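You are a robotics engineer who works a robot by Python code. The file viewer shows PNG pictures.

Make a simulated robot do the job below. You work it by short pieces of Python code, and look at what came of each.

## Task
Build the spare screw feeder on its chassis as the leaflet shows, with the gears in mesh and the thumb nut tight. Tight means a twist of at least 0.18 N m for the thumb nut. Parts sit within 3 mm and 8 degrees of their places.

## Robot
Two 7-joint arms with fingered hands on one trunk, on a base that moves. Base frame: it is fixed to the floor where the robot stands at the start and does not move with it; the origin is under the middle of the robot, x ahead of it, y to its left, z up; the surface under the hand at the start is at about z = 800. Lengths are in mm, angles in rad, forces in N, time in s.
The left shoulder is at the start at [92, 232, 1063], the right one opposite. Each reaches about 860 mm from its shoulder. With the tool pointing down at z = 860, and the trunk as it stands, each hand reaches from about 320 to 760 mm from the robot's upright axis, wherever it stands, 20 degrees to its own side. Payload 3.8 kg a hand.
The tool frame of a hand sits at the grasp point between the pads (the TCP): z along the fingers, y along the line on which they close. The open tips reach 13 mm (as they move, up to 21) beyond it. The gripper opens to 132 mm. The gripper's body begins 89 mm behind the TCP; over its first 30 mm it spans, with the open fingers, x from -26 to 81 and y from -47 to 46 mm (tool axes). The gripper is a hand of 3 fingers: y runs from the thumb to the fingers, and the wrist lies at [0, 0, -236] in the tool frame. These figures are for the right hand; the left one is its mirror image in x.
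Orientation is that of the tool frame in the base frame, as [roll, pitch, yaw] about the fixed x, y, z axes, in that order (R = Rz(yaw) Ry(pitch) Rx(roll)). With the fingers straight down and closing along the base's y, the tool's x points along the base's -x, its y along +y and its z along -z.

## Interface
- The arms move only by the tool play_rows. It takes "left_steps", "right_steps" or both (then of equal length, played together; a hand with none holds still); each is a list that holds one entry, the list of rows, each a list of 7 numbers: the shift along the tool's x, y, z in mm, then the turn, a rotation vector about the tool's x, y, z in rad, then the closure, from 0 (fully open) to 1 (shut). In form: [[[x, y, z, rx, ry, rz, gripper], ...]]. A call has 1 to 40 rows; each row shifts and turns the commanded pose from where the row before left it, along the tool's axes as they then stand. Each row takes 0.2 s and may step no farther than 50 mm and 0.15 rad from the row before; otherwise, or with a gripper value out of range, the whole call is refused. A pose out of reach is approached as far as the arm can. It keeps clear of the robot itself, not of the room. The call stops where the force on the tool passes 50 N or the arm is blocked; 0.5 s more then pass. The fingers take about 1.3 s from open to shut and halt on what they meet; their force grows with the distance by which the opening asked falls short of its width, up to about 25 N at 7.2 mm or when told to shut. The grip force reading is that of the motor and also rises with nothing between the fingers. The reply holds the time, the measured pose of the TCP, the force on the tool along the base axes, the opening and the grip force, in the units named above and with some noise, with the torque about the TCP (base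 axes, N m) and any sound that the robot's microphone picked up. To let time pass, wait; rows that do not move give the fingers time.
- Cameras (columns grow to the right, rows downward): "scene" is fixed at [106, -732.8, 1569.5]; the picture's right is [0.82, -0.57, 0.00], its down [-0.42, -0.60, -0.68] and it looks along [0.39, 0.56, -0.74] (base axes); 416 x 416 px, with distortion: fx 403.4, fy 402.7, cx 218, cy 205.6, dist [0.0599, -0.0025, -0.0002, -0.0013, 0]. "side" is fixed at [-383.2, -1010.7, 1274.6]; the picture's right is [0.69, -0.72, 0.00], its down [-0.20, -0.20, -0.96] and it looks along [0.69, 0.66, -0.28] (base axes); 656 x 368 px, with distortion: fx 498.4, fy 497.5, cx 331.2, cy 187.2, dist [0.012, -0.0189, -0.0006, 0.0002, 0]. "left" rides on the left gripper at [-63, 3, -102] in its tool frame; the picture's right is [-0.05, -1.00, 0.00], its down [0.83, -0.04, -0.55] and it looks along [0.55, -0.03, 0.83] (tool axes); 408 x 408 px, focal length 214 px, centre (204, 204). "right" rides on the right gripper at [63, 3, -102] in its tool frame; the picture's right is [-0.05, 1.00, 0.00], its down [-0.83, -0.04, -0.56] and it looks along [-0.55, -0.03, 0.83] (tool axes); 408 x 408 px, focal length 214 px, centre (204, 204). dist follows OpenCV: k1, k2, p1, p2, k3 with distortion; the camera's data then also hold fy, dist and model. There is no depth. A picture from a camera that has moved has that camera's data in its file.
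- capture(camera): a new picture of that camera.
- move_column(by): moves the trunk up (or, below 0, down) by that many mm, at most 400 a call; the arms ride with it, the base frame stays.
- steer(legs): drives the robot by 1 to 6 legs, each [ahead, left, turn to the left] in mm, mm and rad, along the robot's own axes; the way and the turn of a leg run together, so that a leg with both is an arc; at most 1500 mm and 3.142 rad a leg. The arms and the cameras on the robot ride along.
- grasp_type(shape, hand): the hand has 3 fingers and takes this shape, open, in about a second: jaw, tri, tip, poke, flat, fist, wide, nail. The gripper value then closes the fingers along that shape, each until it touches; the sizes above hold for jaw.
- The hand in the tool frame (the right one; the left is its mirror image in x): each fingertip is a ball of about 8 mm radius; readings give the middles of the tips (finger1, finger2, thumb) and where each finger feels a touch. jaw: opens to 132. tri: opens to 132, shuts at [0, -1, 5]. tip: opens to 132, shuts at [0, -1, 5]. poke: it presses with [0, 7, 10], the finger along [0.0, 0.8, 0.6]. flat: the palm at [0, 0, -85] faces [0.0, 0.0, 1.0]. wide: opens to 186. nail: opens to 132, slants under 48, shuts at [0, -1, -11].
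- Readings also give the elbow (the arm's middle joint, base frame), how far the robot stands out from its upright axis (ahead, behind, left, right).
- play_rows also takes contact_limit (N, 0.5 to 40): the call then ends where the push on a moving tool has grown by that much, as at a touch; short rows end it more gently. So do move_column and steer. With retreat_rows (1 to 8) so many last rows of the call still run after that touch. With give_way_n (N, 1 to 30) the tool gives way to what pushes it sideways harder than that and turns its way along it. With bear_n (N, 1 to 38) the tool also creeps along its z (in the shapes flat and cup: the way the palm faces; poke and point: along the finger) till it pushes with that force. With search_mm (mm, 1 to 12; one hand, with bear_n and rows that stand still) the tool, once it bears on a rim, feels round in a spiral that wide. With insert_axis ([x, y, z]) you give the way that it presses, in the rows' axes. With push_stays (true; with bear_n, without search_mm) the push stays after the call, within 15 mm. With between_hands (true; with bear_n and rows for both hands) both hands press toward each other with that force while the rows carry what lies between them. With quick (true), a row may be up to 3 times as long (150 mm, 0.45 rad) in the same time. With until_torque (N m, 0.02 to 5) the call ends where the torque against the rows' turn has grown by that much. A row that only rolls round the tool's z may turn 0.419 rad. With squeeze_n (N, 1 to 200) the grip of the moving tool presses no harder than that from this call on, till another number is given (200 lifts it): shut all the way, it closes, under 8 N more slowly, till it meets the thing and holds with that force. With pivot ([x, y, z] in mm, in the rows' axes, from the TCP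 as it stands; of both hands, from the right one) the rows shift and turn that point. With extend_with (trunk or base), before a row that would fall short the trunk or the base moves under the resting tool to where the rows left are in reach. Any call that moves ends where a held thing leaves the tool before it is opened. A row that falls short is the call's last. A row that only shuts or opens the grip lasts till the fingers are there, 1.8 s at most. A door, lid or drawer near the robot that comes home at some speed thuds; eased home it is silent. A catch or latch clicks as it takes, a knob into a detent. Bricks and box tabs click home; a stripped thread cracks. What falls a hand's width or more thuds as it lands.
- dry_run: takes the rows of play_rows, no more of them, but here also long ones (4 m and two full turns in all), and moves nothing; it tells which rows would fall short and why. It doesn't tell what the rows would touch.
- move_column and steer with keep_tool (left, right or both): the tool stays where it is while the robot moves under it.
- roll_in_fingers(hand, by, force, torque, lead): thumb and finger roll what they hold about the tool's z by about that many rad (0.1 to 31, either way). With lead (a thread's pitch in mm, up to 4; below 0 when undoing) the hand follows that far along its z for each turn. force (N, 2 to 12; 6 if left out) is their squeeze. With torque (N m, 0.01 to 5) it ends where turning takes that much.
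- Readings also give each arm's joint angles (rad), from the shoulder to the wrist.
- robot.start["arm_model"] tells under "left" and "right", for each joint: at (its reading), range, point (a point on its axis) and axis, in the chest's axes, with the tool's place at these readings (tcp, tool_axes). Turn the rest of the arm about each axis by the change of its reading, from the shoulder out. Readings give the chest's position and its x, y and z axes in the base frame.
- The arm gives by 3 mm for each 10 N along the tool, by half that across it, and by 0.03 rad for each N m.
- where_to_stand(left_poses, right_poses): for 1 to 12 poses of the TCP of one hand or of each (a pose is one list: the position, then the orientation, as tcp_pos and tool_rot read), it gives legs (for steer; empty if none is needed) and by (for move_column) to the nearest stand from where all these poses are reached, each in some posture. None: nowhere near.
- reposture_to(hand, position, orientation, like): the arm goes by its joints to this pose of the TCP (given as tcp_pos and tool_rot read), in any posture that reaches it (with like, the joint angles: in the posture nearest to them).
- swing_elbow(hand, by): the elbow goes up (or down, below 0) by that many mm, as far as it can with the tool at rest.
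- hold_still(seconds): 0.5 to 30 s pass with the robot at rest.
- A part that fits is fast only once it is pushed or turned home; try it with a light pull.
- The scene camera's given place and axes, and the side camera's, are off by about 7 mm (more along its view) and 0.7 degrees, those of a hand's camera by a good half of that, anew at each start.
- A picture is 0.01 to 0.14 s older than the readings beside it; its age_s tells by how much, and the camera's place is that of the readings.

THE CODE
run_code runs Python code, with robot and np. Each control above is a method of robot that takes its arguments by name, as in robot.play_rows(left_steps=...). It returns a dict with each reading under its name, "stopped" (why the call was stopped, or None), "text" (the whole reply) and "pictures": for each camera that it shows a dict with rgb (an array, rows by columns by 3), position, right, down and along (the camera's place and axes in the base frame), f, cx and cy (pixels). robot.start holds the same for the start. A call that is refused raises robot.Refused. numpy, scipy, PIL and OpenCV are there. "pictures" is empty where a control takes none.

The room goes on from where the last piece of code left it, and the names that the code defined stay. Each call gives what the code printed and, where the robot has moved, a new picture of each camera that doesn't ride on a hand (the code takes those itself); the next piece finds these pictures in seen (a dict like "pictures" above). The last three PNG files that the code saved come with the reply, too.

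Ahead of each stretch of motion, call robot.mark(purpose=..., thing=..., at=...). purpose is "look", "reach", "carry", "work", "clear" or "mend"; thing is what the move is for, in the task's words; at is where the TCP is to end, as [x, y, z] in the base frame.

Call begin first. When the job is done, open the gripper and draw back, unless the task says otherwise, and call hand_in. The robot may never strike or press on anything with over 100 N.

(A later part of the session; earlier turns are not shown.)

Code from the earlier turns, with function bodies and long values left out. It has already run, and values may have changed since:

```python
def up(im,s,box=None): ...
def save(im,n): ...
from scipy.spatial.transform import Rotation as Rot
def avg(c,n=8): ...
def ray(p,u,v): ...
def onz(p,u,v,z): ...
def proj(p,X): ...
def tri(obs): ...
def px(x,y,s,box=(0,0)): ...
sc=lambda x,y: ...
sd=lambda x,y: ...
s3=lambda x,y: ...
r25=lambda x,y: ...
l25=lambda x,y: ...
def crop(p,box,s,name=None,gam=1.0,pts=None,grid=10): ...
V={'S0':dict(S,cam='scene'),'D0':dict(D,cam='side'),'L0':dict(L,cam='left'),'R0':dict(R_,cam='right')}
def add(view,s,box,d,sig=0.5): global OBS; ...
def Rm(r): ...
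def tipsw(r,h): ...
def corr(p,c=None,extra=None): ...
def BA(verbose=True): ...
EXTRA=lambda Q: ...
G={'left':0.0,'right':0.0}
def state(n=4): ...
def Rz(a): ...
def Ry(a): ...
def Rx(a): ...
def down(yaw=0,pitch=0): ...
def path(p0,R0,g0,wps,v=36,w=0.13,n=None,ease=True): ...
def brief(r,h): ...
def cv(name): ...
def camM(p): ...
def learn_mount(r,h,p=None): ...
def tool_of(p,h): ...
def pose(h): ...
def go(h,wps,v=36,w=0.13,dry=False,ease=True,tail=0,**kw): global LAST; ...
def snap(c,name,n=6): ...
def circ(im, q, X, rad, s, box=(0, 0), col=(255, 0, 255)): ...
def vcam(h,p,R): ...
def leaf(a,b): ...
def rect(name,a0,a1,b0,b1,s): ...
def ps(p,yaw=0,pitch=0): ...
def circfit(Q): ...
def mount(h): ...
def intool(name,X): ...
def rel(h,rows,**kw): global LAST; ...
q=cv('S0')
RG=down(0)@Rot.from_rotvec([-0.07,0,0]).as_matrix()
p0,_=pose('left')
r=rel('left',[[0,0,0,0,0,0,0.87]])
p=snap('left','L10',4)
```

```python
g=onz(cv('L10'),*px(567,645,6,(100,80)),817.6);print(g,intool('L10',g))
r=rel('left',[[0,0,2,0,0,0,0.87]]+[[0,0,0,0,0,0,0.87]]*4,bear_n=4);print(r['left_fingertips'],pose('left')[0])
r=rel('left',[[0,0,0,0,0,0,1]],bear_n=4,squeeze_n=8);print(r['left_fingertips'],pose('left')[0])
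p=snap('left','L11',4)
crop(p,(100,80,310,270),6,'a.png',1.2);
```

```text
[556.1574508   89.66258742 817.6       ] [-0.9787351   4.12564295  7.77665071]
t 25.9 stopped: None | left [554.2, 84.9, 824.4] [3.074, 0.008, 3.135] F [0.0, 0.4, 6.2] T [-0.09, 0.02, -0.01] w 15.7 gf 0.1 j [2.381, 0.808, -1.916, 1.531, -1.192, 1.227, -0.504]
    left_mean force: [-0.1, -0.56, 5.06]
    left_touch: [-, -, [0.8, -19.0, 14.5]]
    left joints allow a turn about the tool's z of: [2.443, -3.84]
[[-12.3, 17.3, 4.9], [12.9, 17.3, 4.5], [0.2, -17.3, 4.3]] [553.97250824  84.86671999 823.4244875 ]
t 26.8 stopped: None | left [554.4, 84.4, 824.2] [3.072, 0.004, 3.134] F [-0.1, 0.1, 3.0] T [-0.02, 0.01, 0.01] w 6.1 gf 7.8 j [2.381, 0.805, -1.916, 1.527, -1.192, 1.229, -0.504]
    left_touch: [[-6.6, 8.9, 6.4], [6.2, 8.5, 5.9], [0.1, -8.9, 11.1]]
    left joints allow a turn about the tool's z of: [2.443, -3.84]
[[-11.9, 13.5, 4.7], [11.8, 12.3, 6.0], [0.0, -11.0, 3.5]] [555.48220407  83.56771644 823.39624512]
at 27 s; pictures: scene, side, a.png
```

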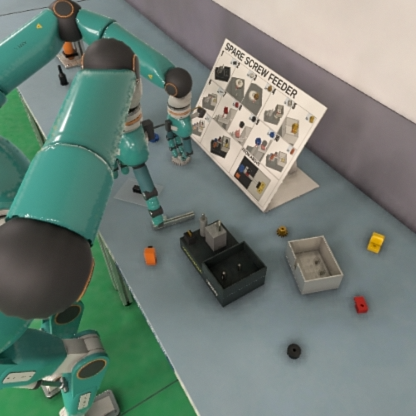

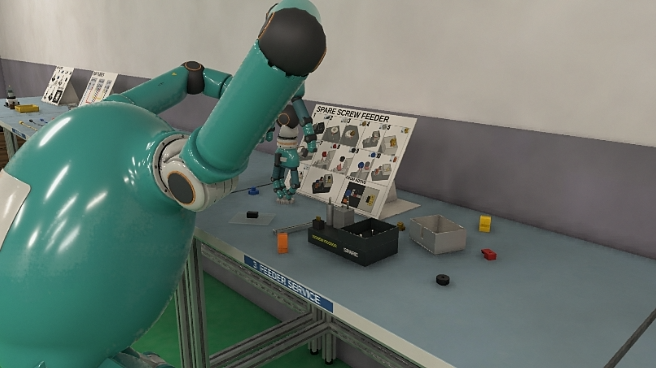

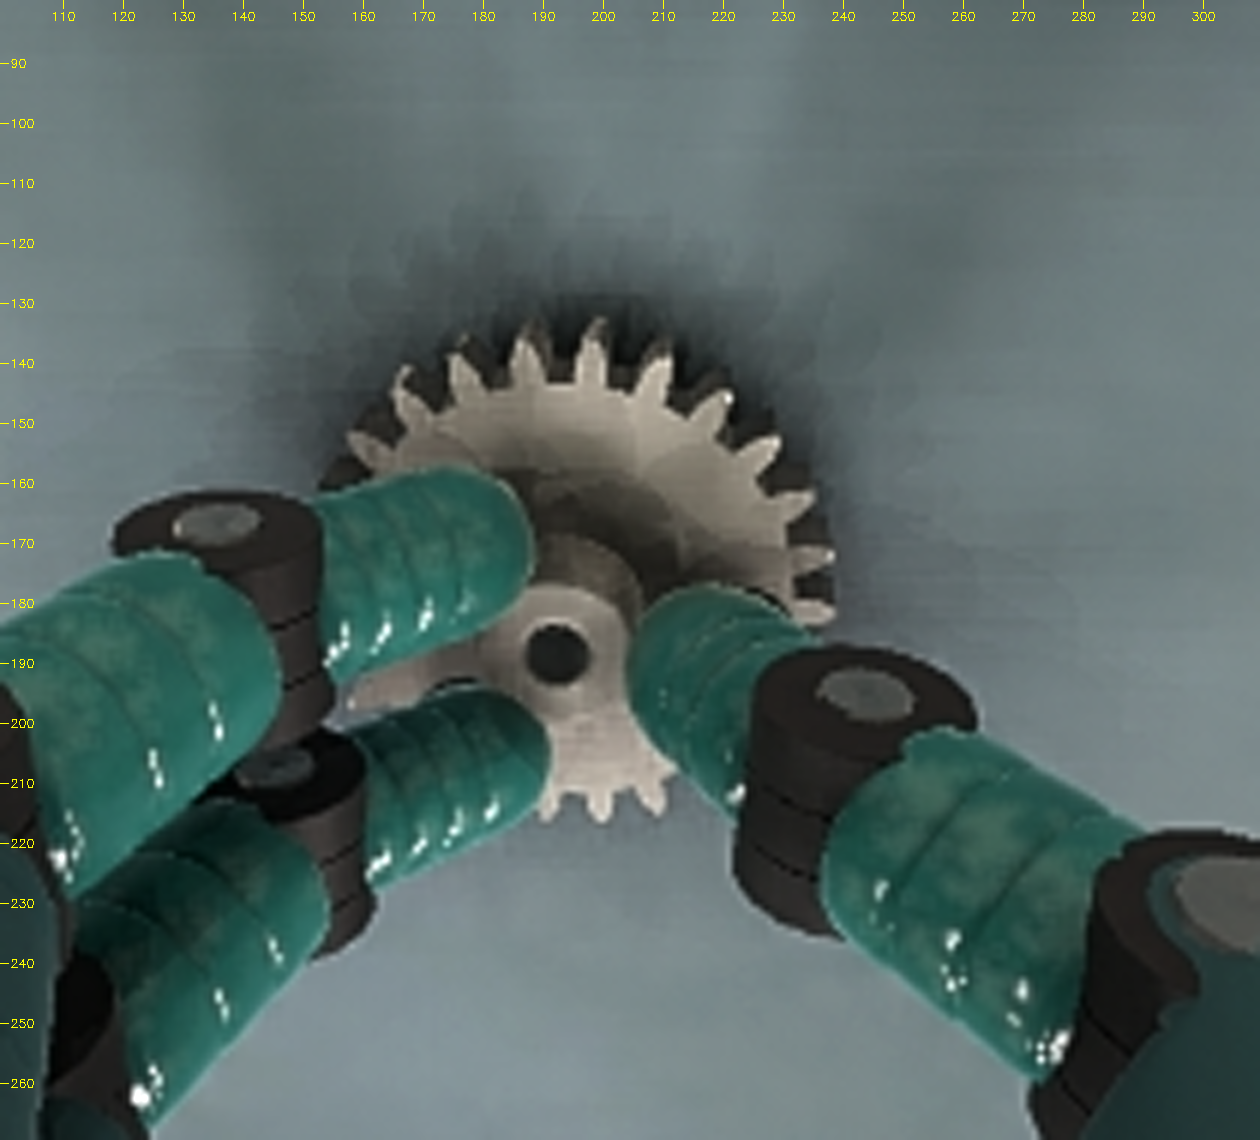

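```python
robot.mark(purpose='carry',thing='white gear',at=[555,84.5,842])
p0,_=pose('left')
r=go('left',[(p0+[0,0,18],None,None)],v=8);print(r['left_fingertips'])
p=snap('left','L12',4)
crop(p,(100,80,310,270),6,'a.png',1.2);
```

```text
t 28.1 stopped: stopped in row 4 (left hand): the held thing left the tool; the commanded pose is now the measured one | left [554.3, 85.1, 836.8] [3.07, 0.005, 3.135] F [0.3, 0.4, 0.4] T [0.01, 0.03, 0.02] w 0.0 gf 4.3 j [2.398, 0.815, -1.904, 1.527, -1.182, 1.257, -0.51]
    left joints allow a turn about the tool's z of: [2.443, -3.84]
    stopped in row 4 (left hand): the held thing left the tool; the commanded pose is now the measured one
[[-11.8, 5.7, 5.2], [11.8, 7.0, 5.3], [0.3, -5.5, 3.5]]
at 28 s; pictures: scene, side, a.png
```

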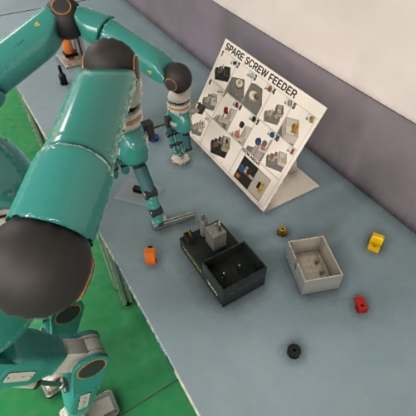

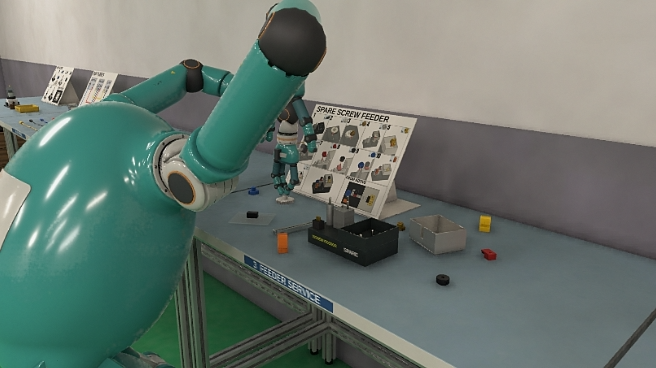

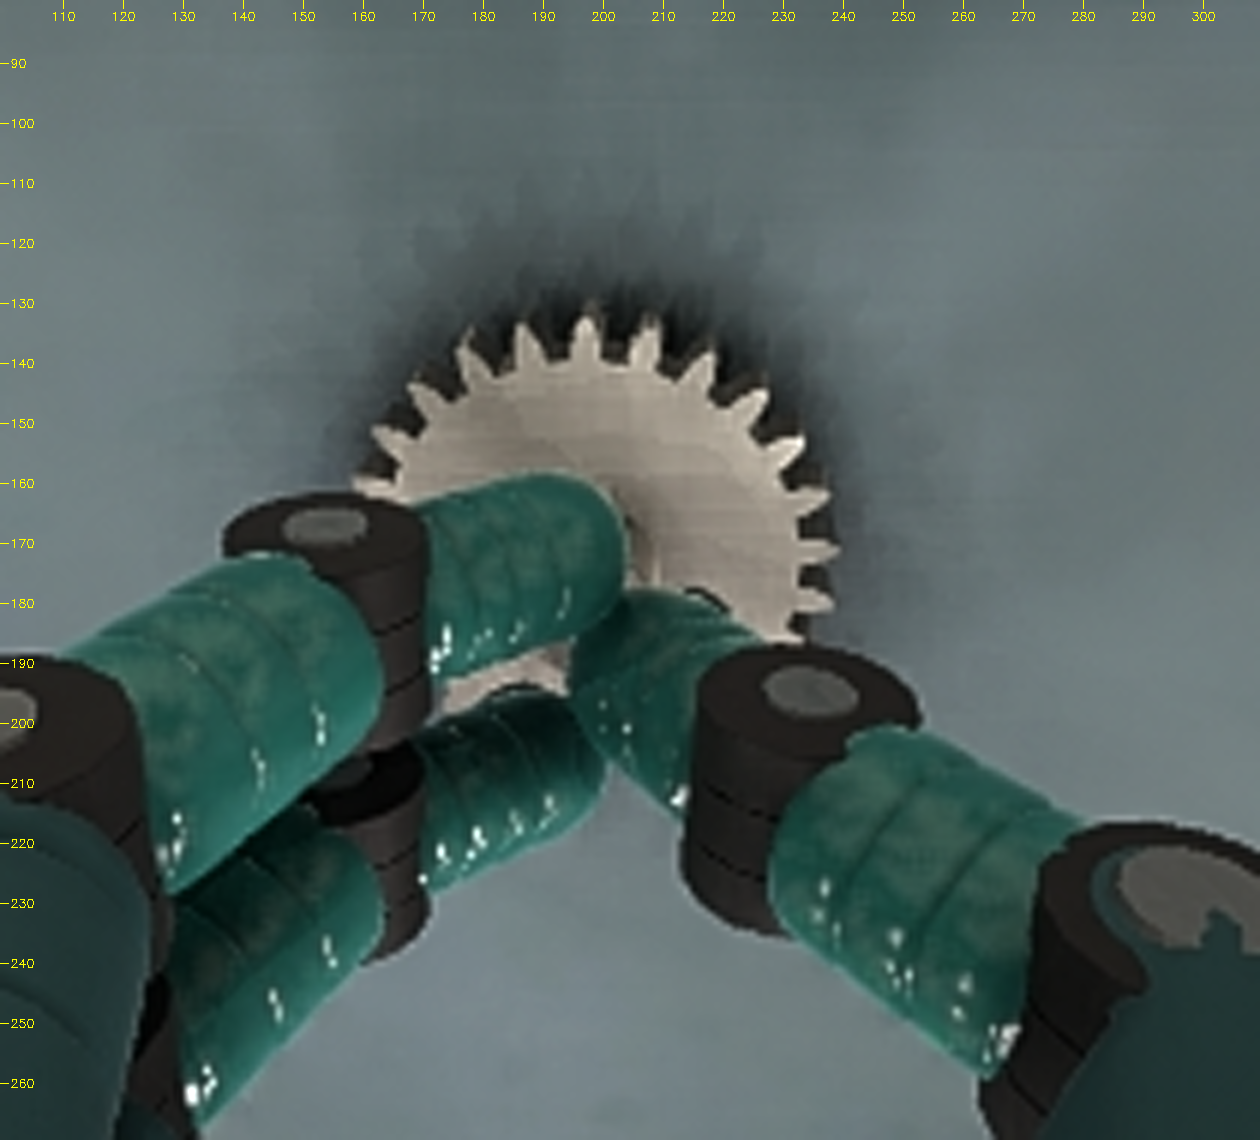

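```python
robot.mark(purpose='mend',thing='white gear',at=[555,86,846])
r=go('left',[([555,86,846],down(0),0.9)],v=8)
r=robot.grasp_type(shape='nail',hand='left');G['left']=0;LAST=r;brief(r,'left');print(r['left_fingertips'])
r=rel('left',[[0,0,0,0,0,0,0.8]]);print(r['left_fingertips'])
p=snap('left','L13',4);snap('side','D2')
crop(p,(80,80,330,290),5,'a.png',1.2);crop(V['D2'],(255,160,325,215),14,'b.png',0.7);
```

```text
t 29.1 stopped: None | left [555.1, 86.2, 846.6] [-3.14, 0.008, -3.138] F [-0.3, -0.2, -1.2] T [-0.02, 0.03, 0.03] w 13.4 gf 0.0 j [2.393, 0.874, -1.876, 1.557, -1.162, 1.225, -0.527]
    left joints allow a turn about the tool's z of: [2.443, -3.84]
t 30.0 stopped: None | left [555.1, 86.1, 846.5] [-3.142, 0.005, -3.139] F [-0.7, 0.4, 0.4] T [0.0, 0.03, -0.02] w 131.4 gf 0.1 j [2.393, 0.873, -1.876, 1.557, -1.162, 1.227, -0.527]
[[-11.6, 72.1, 6.0], [11.7, 70.6, 6.8], [0.0, -73.3, 4.8]]
t 32.7 stopped: None | left [555.1, 86.1, 846.5] [-3.142, 0.005, -3.139] F [-0.3, -0.7, 0.7] T [-0.05, 0.01, 0.07] w 25.8 gf 0.1 j [2.393, 0.873, -1.876, 1.557, -1.162, 1.227, -0.527]
    left_mean force: [-0.02, 0.13, 0.02]
    left joints allow a turn about the tool's z of: [2.443, -3.84]
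[[-11.9, 21.7, -11.0], [12.3, 20.9, -11.0], [-1.0, -23.0, -12.3]]
at 33 s; pictures: scene, side, a.png, b.png
```

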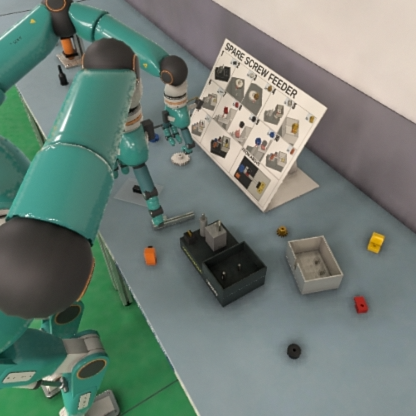

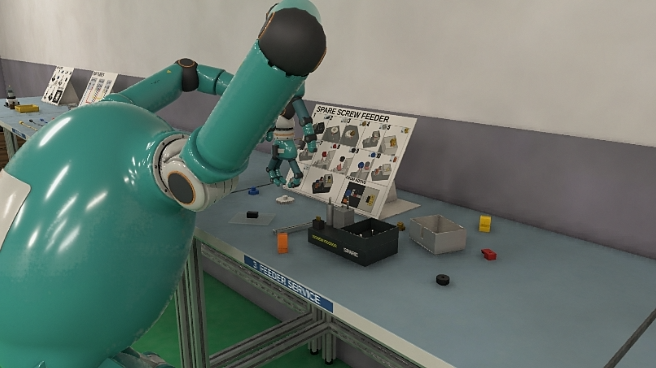

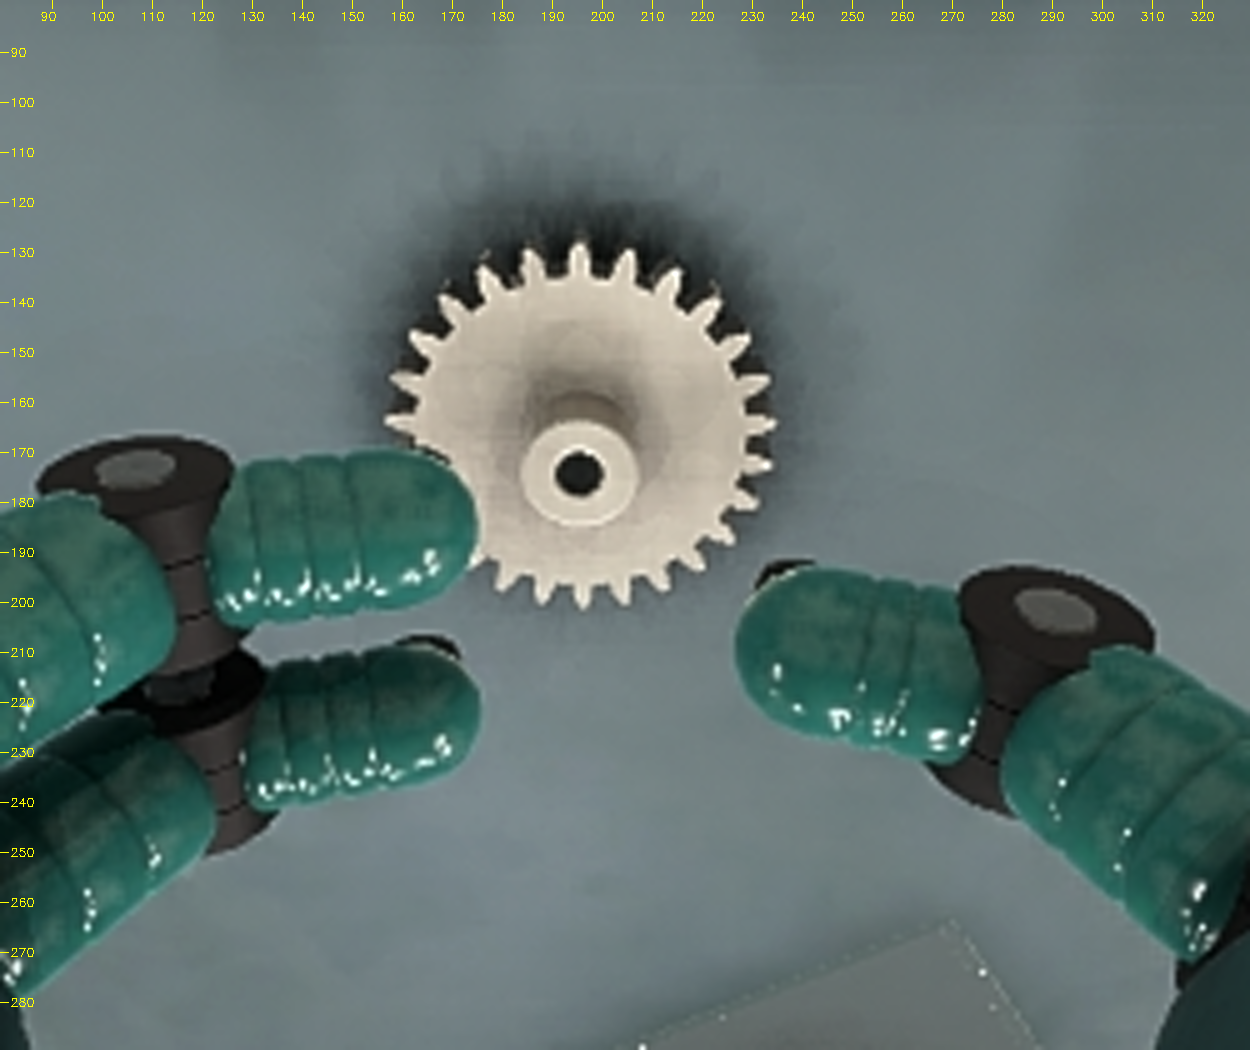

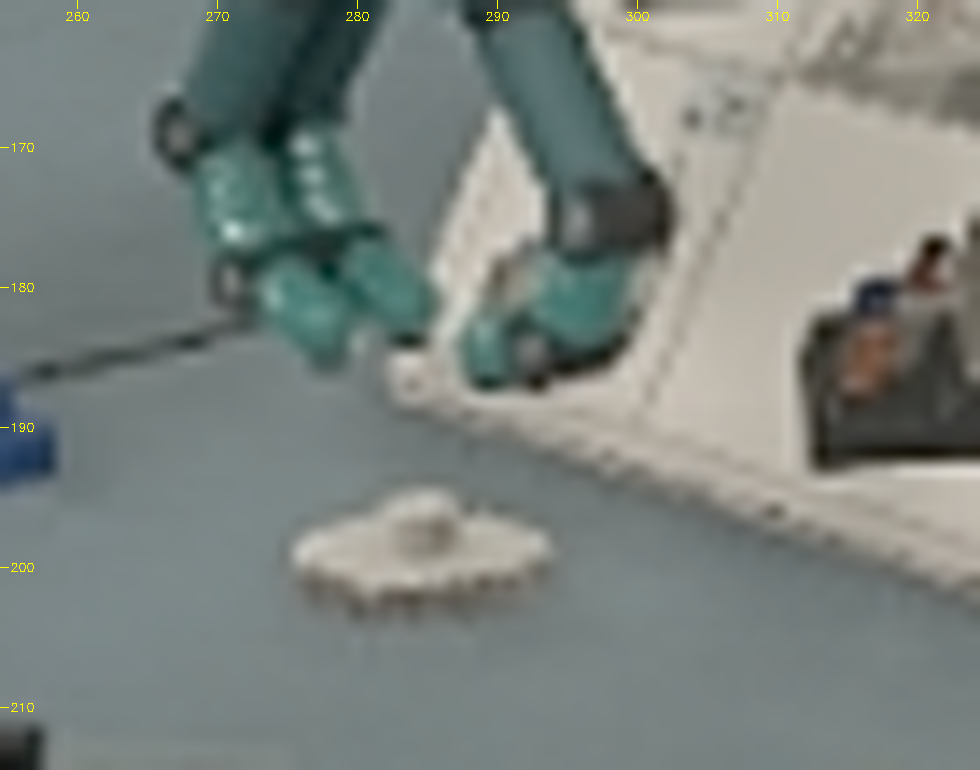

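```python
def tcam(h): return vcam(h,np.zeros(3),np.eye(3))
def onx(q,u,v,x):
    o,d=ray(q,u,v);return (o+d*(x-o[0])/d[0])
def ony(q,u,v,y):
    o,d=ray(q,u,v);return (o+d*(y-o[1])/d[1])
q=tcam('left')
print('nail shape'); 
for x in(-20,-21,-22,-23): print(x,'f1 DIP',onx(q,*px(135,468,5,(80,80)),x).round(1),'th DIP',onx(q,*px(1057,610,5,(80,80)),x+11.5).round(1))
print('jaw .78')
for x in(-20,-21,-22,-23): print(x,'f1 DIP',onx(q,*px(118,523,6,(100,80)),x).round(1),'th DIP',onx(q,*px(1010,708,6,(100,80)),x+11.5).round(1))
print('jaw .66')
for x in(-20,-21,-22,-23): print(x,'f1 DIP',onx(q,*px(315,503,3),x).round(1),'PIP',onx(q,*px(122,617,3),x-1).round(1),'th DIP',onx(q,*px(837,598,3),x+11.5).round(1),'PIP',onx(q,*px(1047,722,3),x+10).round(1))
p=V['L13'];im=crop(p,(0,100,408,408),3)
for t in p['tips']: circ(im,q,t,8,3,(0,100))
save(im,'a.png')
p=V['L7'];im=crop(p,(0,100,408,408),3)
for t in p['tips']: circ(im,q,t,8,3,(0,100))
save(im,'b.png')
```

```text
nail shape
-20 f1 DIP [-20.   41.6 -17.8] th DIP [ -8.5 -43.4 -15.7]
-21 f1 DIP [-21.   40.7 -19.8] th DIP [ -9.5 -42.5 -17.3]
-22 f1 DIP [-22.   39.7 -21.8] th DIP [-10.5 -41.7 -18.9]
-23 f1 DIP [-23.   38.8 -23.9] th DIP [-11.5 -40.9 -20.5]
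jaw .78
-20 f1 DIP [-20.   38.5 -10.6] th DIP [ -8.5 -32.8 -12.9]
-21 f1 DIP [-21.   37.7 -12.8] th DIP [ -9.5 -32.2 -14.6]
-22 f1 DIP [-22.   36.8 -14.9] th DIP [-10.5 -31.5 -16.2]
-23 f1 DIP [-23.   35.9 -17.1] th DIP [-11.5 -30.9 -17.9]
jaw .66
-20 f1 DIP [-20.   44.7 -12. ] PIP [-21.   52.3 -45.2] th DIP [ -8.5 -37.9 -13.8] PIP [-10.  -55.1 -43.6]
-21 f1 DIP [-21.   43.6 -14.1] PIP [-22.   51.  -46.6] th DIP [ -9.5 -37.2 -15.4] PIP [-11.  -54.  -44.8]
-22 f1 DIP [-22.   42.6 -16.3] PIP [-23.   49.8 -48. ] th DIP [-10.5 -36.4 -17.1] PIP [-12.  -52.9 -45.9]
-23 f1 DIP [-23.   41.6 -18.4] PIP [-24.   48.6 -49.4] th DIP [-11.5 -35.7 -18.7] PIP [-13.  -51.8 -47. ]
at 33 s; pictures: a.png, b.png
```

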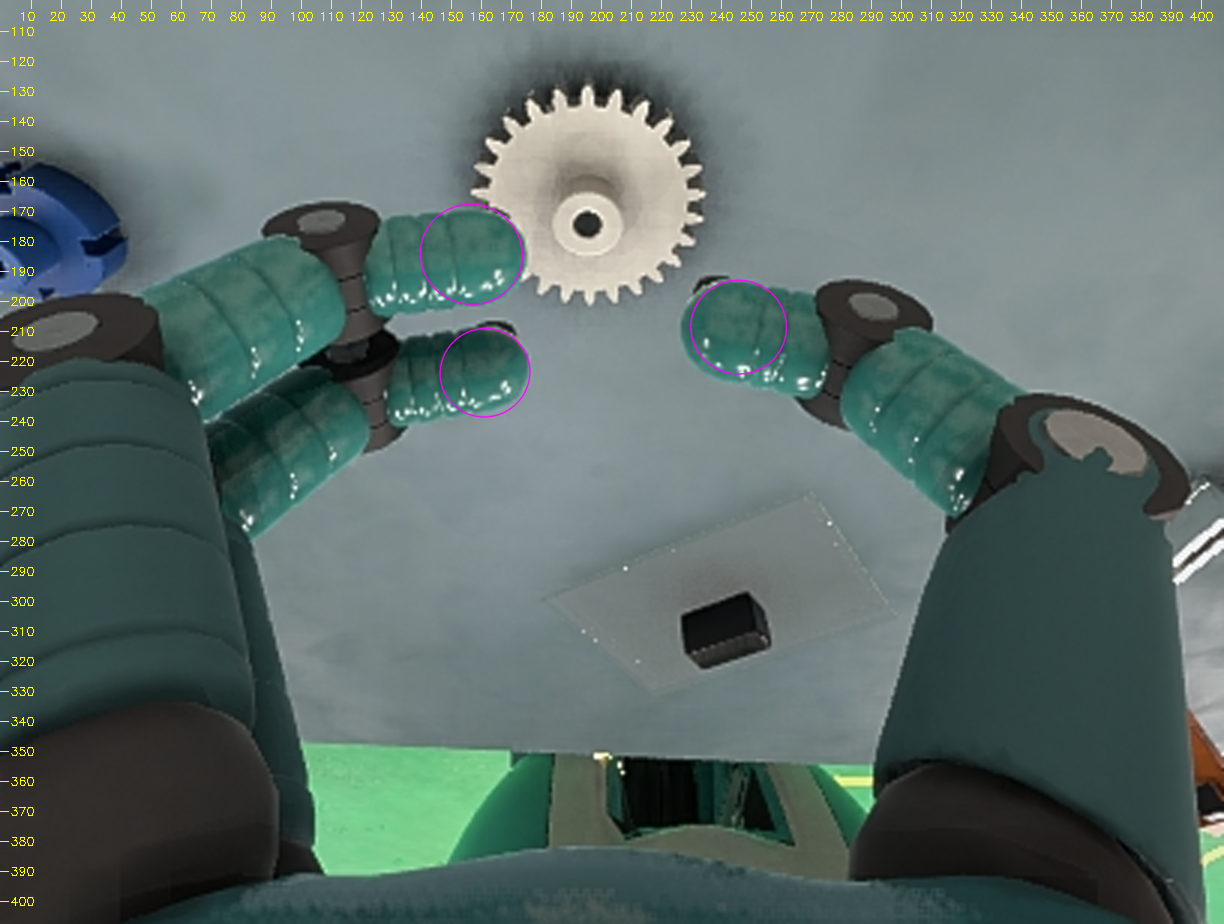

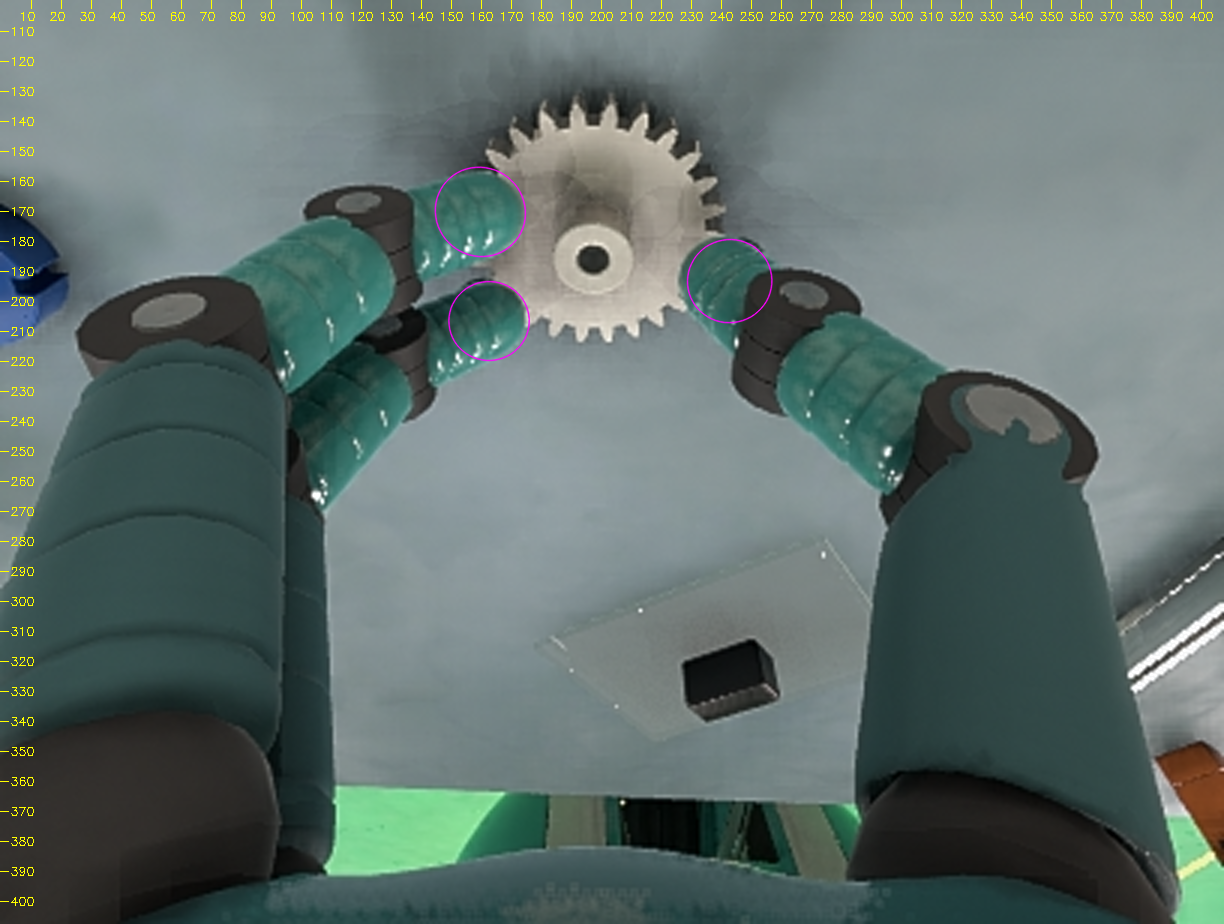

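```python
g=onz(cv('L13'),*px(579,473,5,(80,80)),817.5);print(g,intool('L13',g))
robot.mark(purpose='reach',thing='white gear',at=[g[0],g[1]-2,806])
r=go('left',[([g[0],g[1]-2,811],down(0),None)],v=14)
p=snap('left','L14',4);print(p['tcp'])
crop(p,(80,100,330,310),5,'a.png',1.2);
```

```text
[555.05270948  88.52418614 817.5       ] [ 0.39910002  3.96563428 28.08277588]
t 33.9 stopped: None | left [554.8, 87.4, 811.6] [3.137, -0.003, 3.136] F [-0.7, -1.1, 0.2] T [0.03, 0.01, 0.01] w 26.6 gf 0.1 j [2.335, 0.852, -1.89, 1.55, -1.201, 1.182, -0.527]
    left joints allow a turn about the tool's z of: [2.443, -3.84]
[554.88850969  87.96726173 810.79581117]
at 34 s; pictures: scene, side, a.png
```

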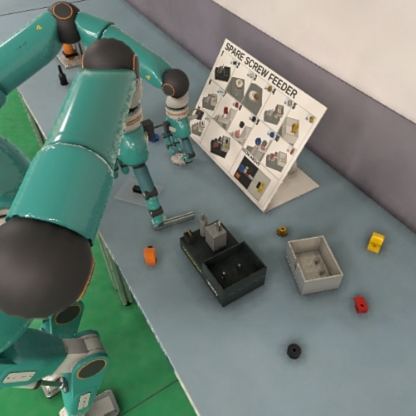

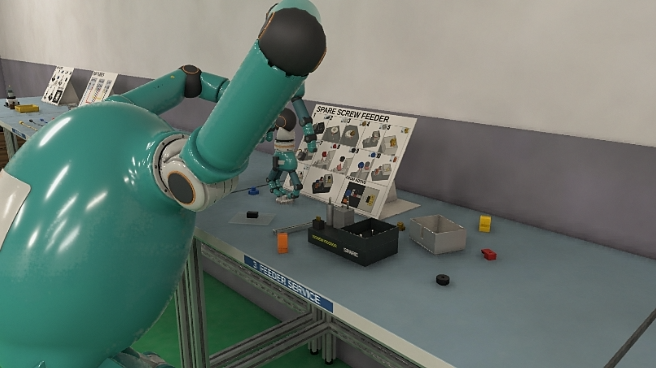

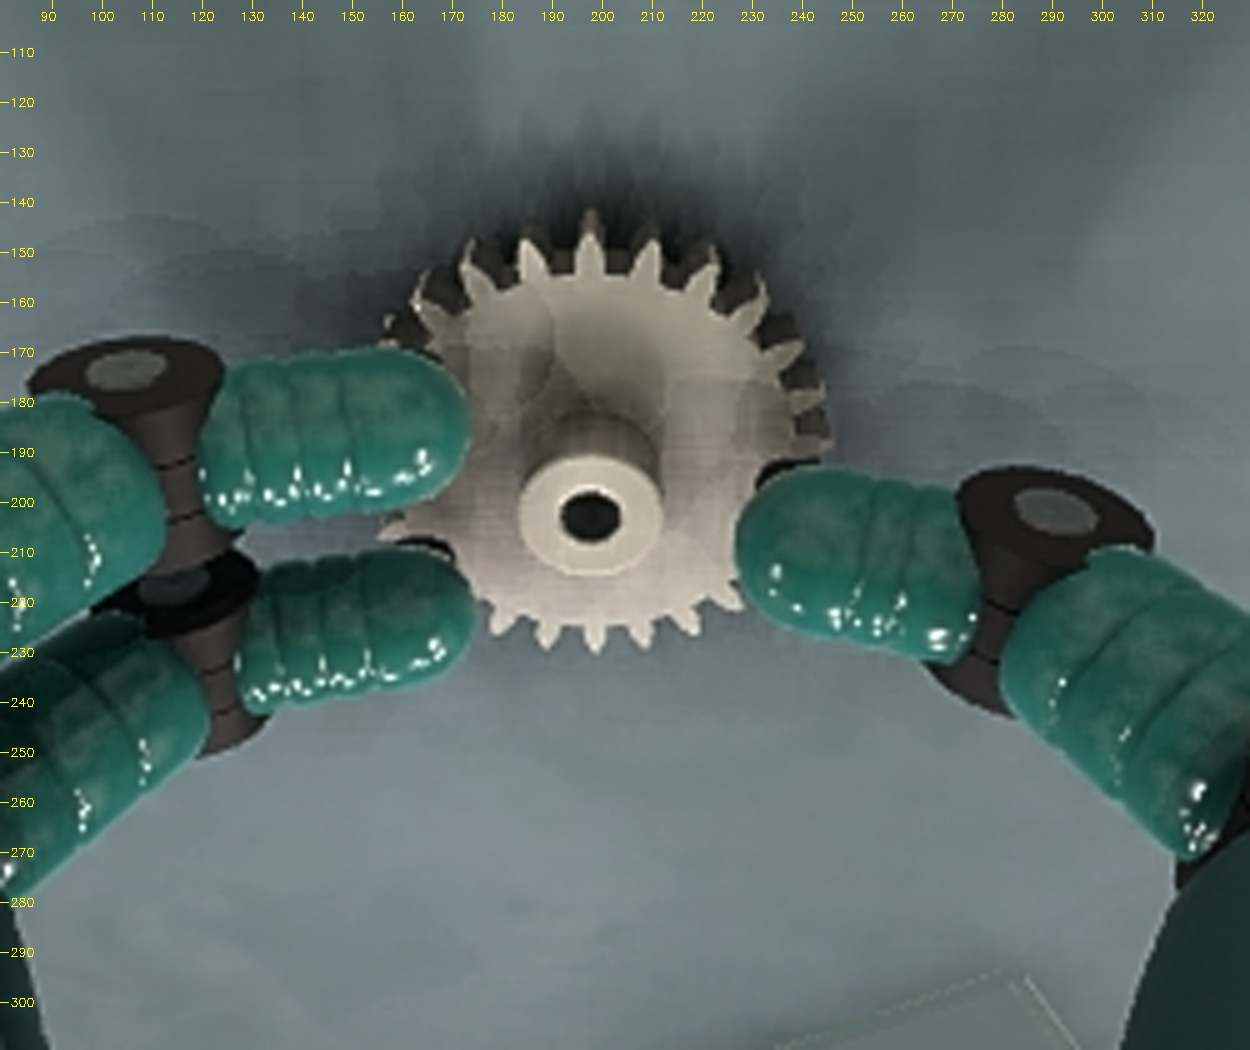

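```python
g=onz(cv('L14'),*px(590,517,5,(80,100)),817.5);print(g,intool('L14',g))
r=rel('left',[[0,0,2,0,0,0,0.8],[0,0,1.5,0,0,0,0.8]]+[[0,0,0,0,0,0,0.8]]*4,bear_n=3);print(r['left_fingertips'],pose('left')[0])
```

```text
[554.32729344  89.58884627 817.5       ] [ 0.60230321  1.65458251 -6.69255075]
t 35.6 stopped: None | left [553.2, 87.5, 804.4] [3.137, 0.001, 3.137] F [-0.5, 0.6, 4.6] T [-0.01, -0.01, -0.02] w 26.6 gf 0.0 j [2.323, 0.848, -1.894, 1.552, -1.213, 1.168, -0.52]
    left_mean force: [-0.38, 0.33, 2.71]
    left_touch: [[-13.5, 17.7, -3.0], [11.6, 17.2, -2.2], [0.6, -22.3, -3.3]]
    left joints allow a turn about the tool's z of: [2.443, -3.84]
[[-11.9, 21.7, -11.0], [12.3, 20.9, -11.0], [0.0, -22.3, -12.1]] [554.67826543  87.17134027 804.81749241]
at 36 s; pictures: scene, side
```

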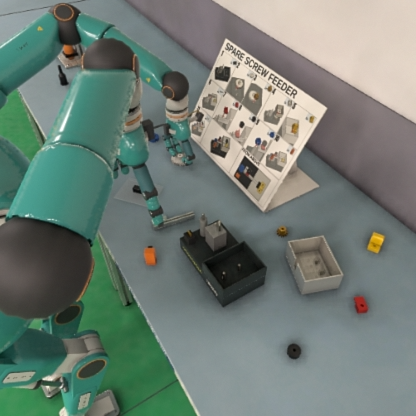

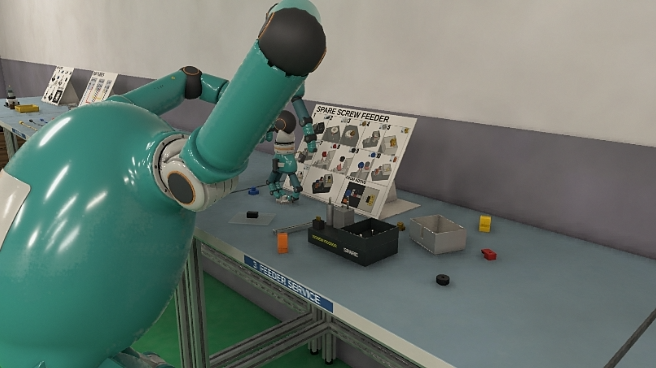

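```python
r=rel('left',[[0,0,0,0,0,0,1]],bear_n=3,squeeze_n=6);print(r['left_fingertips'],pose('left')[0])
snap('left','L15',3)
robot.mark(purpose='carry',thing='white gear',at=[555,87,829])
r=rel('left',[[0,0,-4,0,0,0,1],[0,0,-8,0,0,0,1],[0,0,-8,0,0,0,1],[0,0,-4,0,0,0,1]]);print(r['left_fingertips'])
p=snap('left','L16',4)
crop(V['L15'],(110,120,290,270),6,'a.png',1.1);crop(p,(110,120,290,270),6,'b.png',1.1);
```

```text
t 36.3 stopped: None | left [553.4, 87.1, 804.2] [3.138, 0.001, 3.137] F [0.1, -1.0, 3.1] T [0.0, -0.01, -0.03] w 17.9 gf 0.0 j [2.323, 0.848, -1.894, 1.552, -1.211, 1.168, -0.522]
    left_touch: [[-11.3, 16.7, -3.1], [11.3, 13.3, -2.8], [0.1, -16.2, -2.8]]
    left joints allow a turn about the tool's z of: [2.443, -3.84]
[[-12.2, 19.1, -11.5], [12.2, 13.1, -10.7], [-0.2, -17.2, -12.4]] [554.87954829  86.80555489 804.61815664]
t 37.6 stopped: None | left [553.9, 87.9, 827.2] [3.137, -0.002, 3.134] F [0.0, -0.5, 0.5] T [-0.04, 0.02, -0.01] w 0.2 gf 0.0 j [2.354, 0.864, -1.873, 1.553, -1.189, 1.213, -0.531]
    left joints allow a turn about the tool's z of: [2.443, -3.84]
[[-11.5, 11.2, -9.5], [12.2, 3.8, -10.6], [0.8, -9.0, -12.2]]
at 38 s; pictures: scene, side, a.png, b.png
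```

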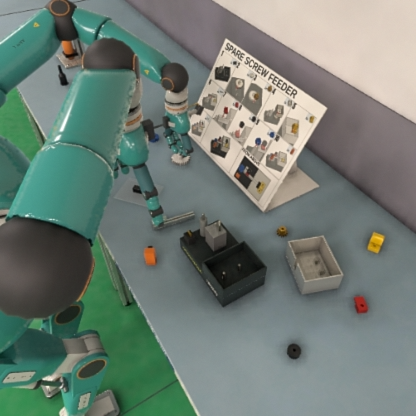

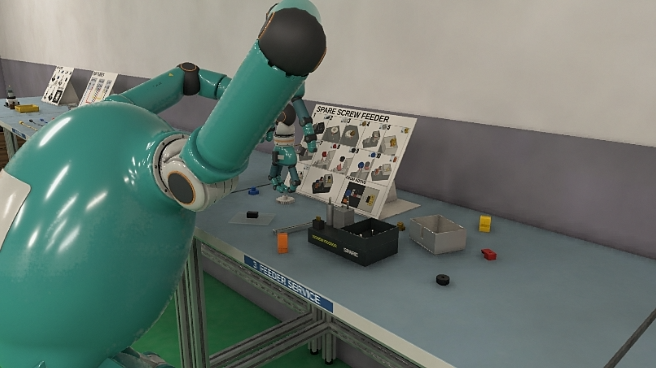

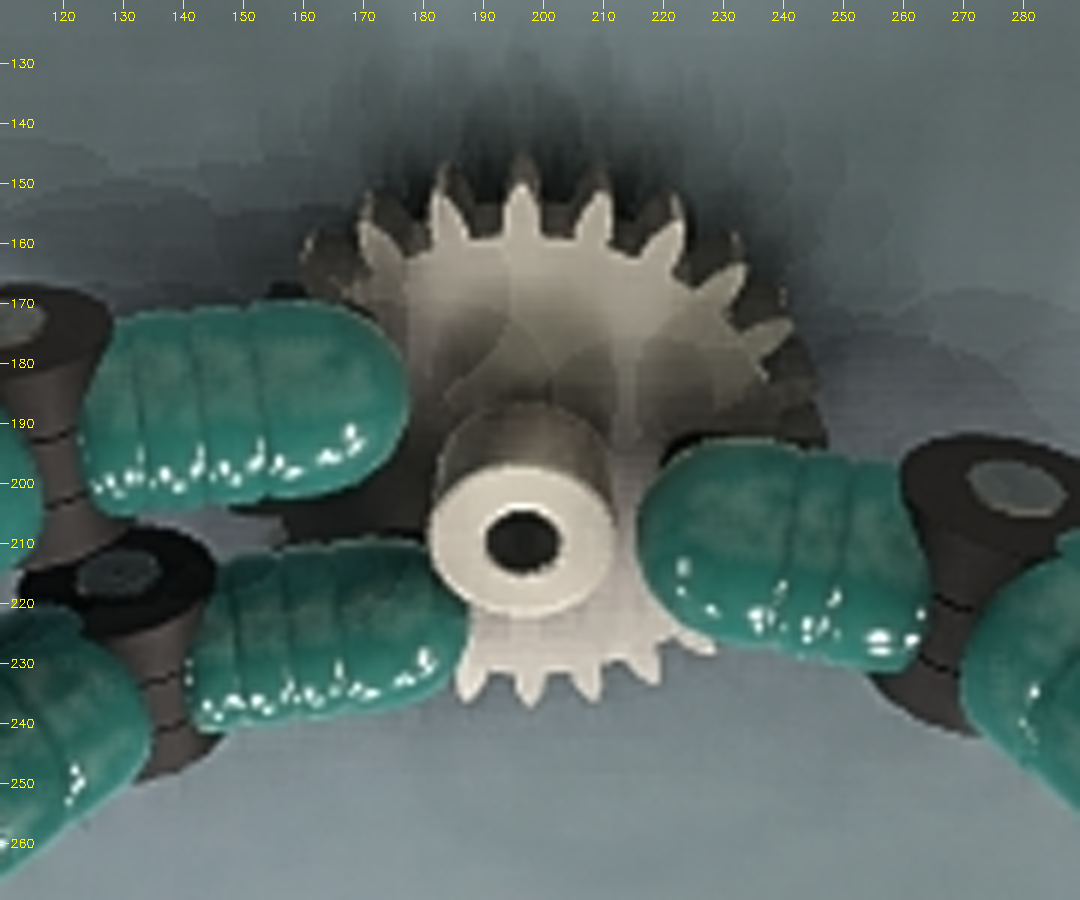

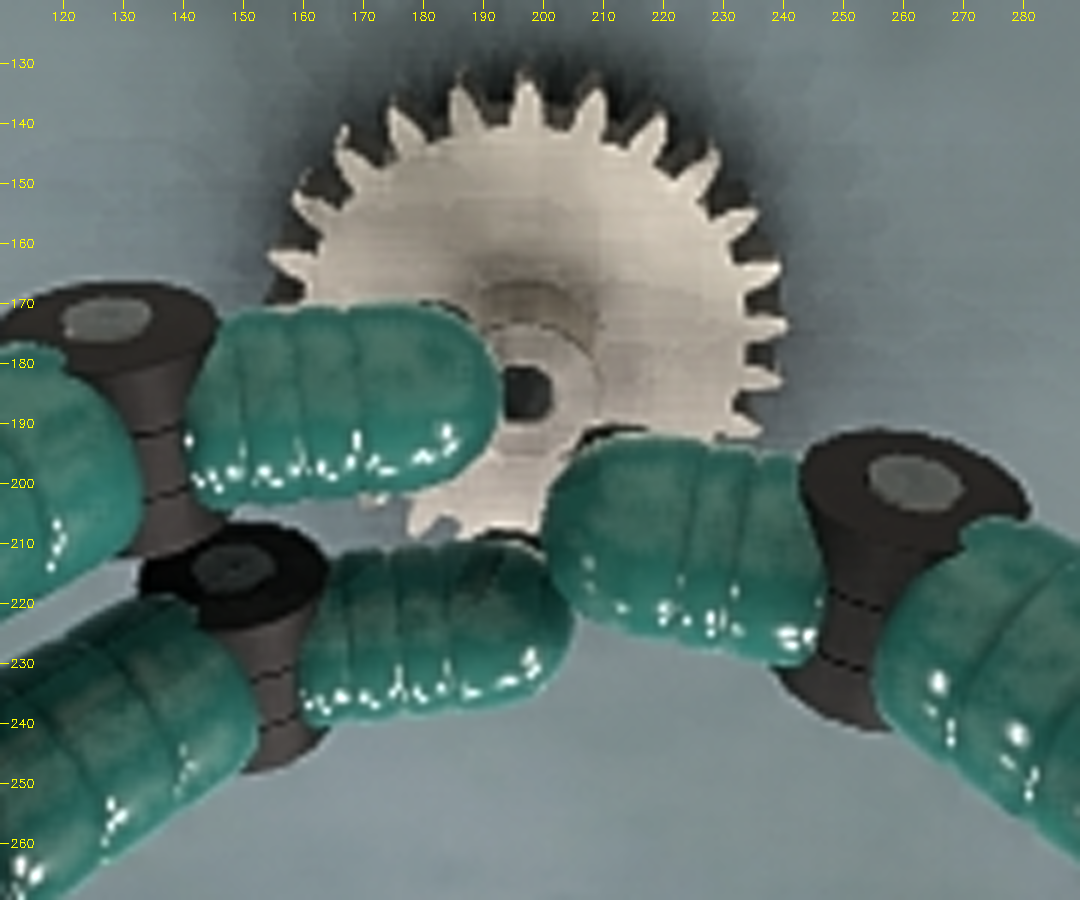

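```python
robot.mark(purpose='mend',thing='white gear',at=[554,87.5,804.5])
r=rel('left',[[0,0,0,0,0,0,0.83]]);print(r['left_fingertips'])
r=rel('left',[[0,0,6,0,0,0,0.83],[0,0,9,0,0,0,0.83],[0,0,4,0,0,0,0.83],[0,0,1.5,0,0,0,0.83]]+[[0,0,0,0,0,0,0.83]]*3,bear_n=2.5);print(r['left_fingertips'],pose('left')[0])
```

```text
t 38.6 stopped: None | left [553.9, 87.9, 827.1] [3.136, -0.002, 3.137] F [0.8, 0.0, -0.2] T [0.0, -0.02, -0.01] w 19.9 gf 0.2 j [2.354, 0.864, -1.873, 1.553, -1.189, 1.213, -0.531]
    left_mean force: [-0.05, 0.03, -0.03]
    left joints allow a turn about the tool's z of: [2.443, -3.84]
[[-11.8, 19.4, -10.4], [11.8, 19.1, -9.6], [0.3, -20.4, -12.6]]
t 40.5 stopped: None | left [553.7, 87.6, 804.3] [-3.14, -0.002, 3.137] F [-0.6, 0.0, 2.0] T [0.04, -0.02, -0.05] w 22.1 gf 0.1 j [2.313, 0.853, -1.878, 1.552, -1.215, 1.175, -0.524]
    left_mean force: [-0.36, 0.38, 3.29]
    left_touch: [[-11.6, 18.2, -2.5], [10.2, 16.2, -2.9], [0.4, -19.9, -3.0]]
    left joints allow a turn about the tool's z of: [2.443, -3.84]
[[-11.7, 19.5, -11.3], [11.6, 18.7, -11.6], [0.3, -20.4, -12.6]] [555.15216959  87.82754474 804.23959591]
at 41 s; pictures: scene, side
```

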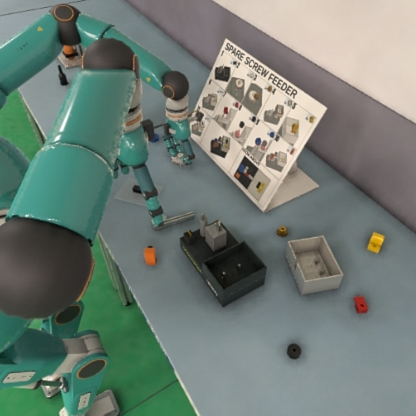

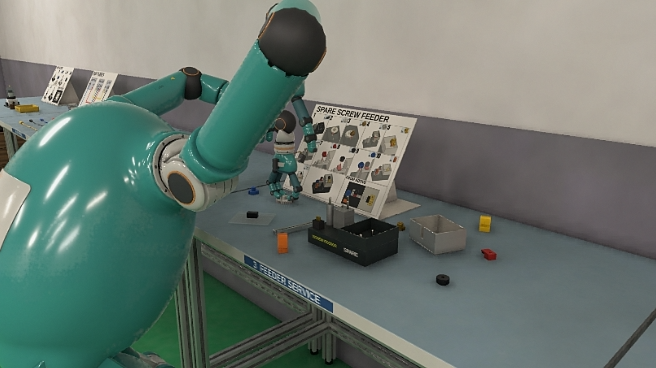

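```python
r=rel('left',[[0,0,0,0,0,0,1]]*7,bear_n=2,squeeze_n=8);print(r['left_fingertips'],pose('left')[0])
p=snap('left','L17',3)
crop(p,(110,120,290,270),6,'a.png',1.1);
```

```text
t 42.1 stopped: None | left [553.6, 87.9, 804.0] [-3.14, -0.002, 3.137] F [0.2, 0.5, 1.6] T [0.06, -0.02, -0.01] w 7.7 gf 6.4 j [2.313, 0.853, -1.878, 1.552, -1.216, 1.175, -0.524]
    left_mean force: [0.12, 0.39, 1.81]
    left_touch: [[-9.3, 9.0, -5.8], [6.3, 4.6, -11.4], [-0.7, -6.5, -11.5]]
    left joints allow a turn about the tool's z of: [2.443, -3.84]
[[-12.6, 12.3, -10.6], [12.0, 8.7, -10.9], [-0.8, -14.6, -11.3]] [554.97040044  88.13410426 803.92801053]
at 42 s; pictures: scene, side, a.png
```

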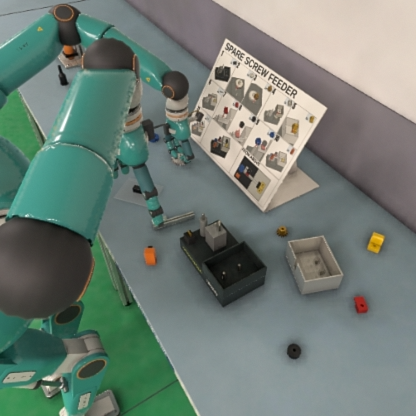

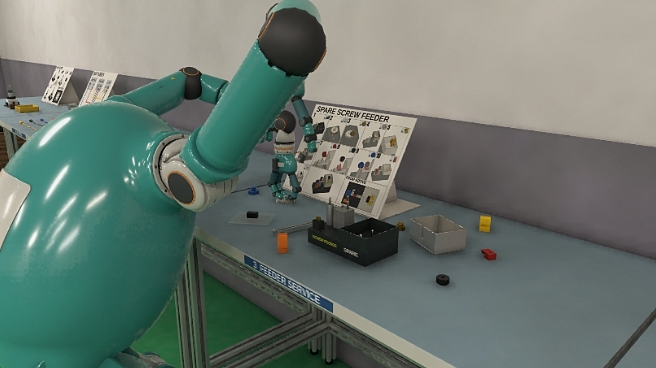

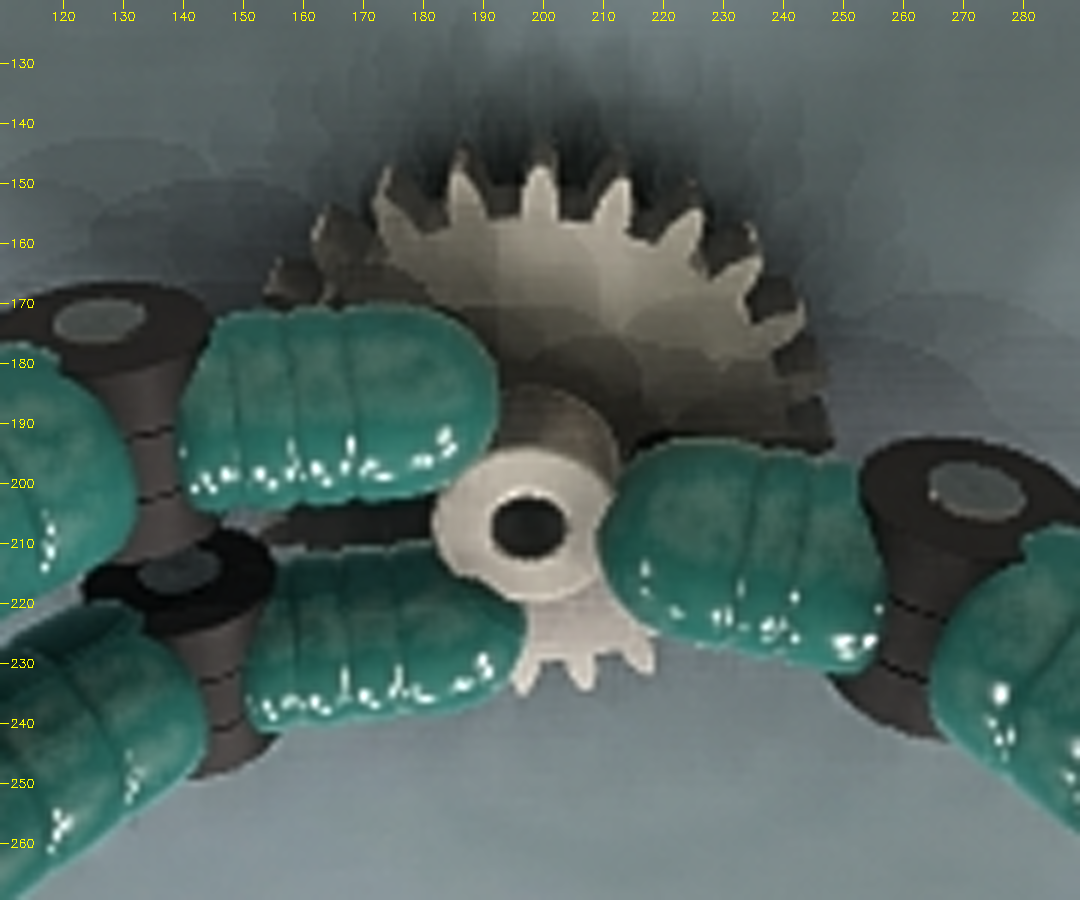

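```python
robot.mark(purpose='carry',thing='white gear',at=[555,88,836])
r=rel('left',[[0,0,-4,0,0,0,1],[0,0,-8,0,0,0,1],[0,0,-8,0,0,0,1],[0,0,-8,0,0,0,1],[0,0,-4,0,0,0,1]]);print(r['left_fingertips'])
p=snap('left','L18',4)
crop(p,(110,120,290,270),6,'b.png',1.1);
```

```text
t 43.6 stopped: None | left [553.5, 86.5, 836.1] [-3.14, -0.004, 3.137] F [-0.3, 0.2, 0.0] T [0.01, 0.0, 0.0] w 6.5 gf 8.0 j [2.354, 0.876, -1.85, 1.552, -1.183, 1.234, -0.536]
    left_touch: [[-7.6, 6.4, -7.5], [6.4, 4.0, -9.8], [-0.8, -7.0, -10.7]]
    left joints allow a turn about the tool's z of: [2.443, -3.84]
[[-12.6, 12.3, -10.6], [11.6, 8.2, -11.1], [0.2, -13.6, -12.4]]
at 44 s; pictures: scene, side, b.png
```

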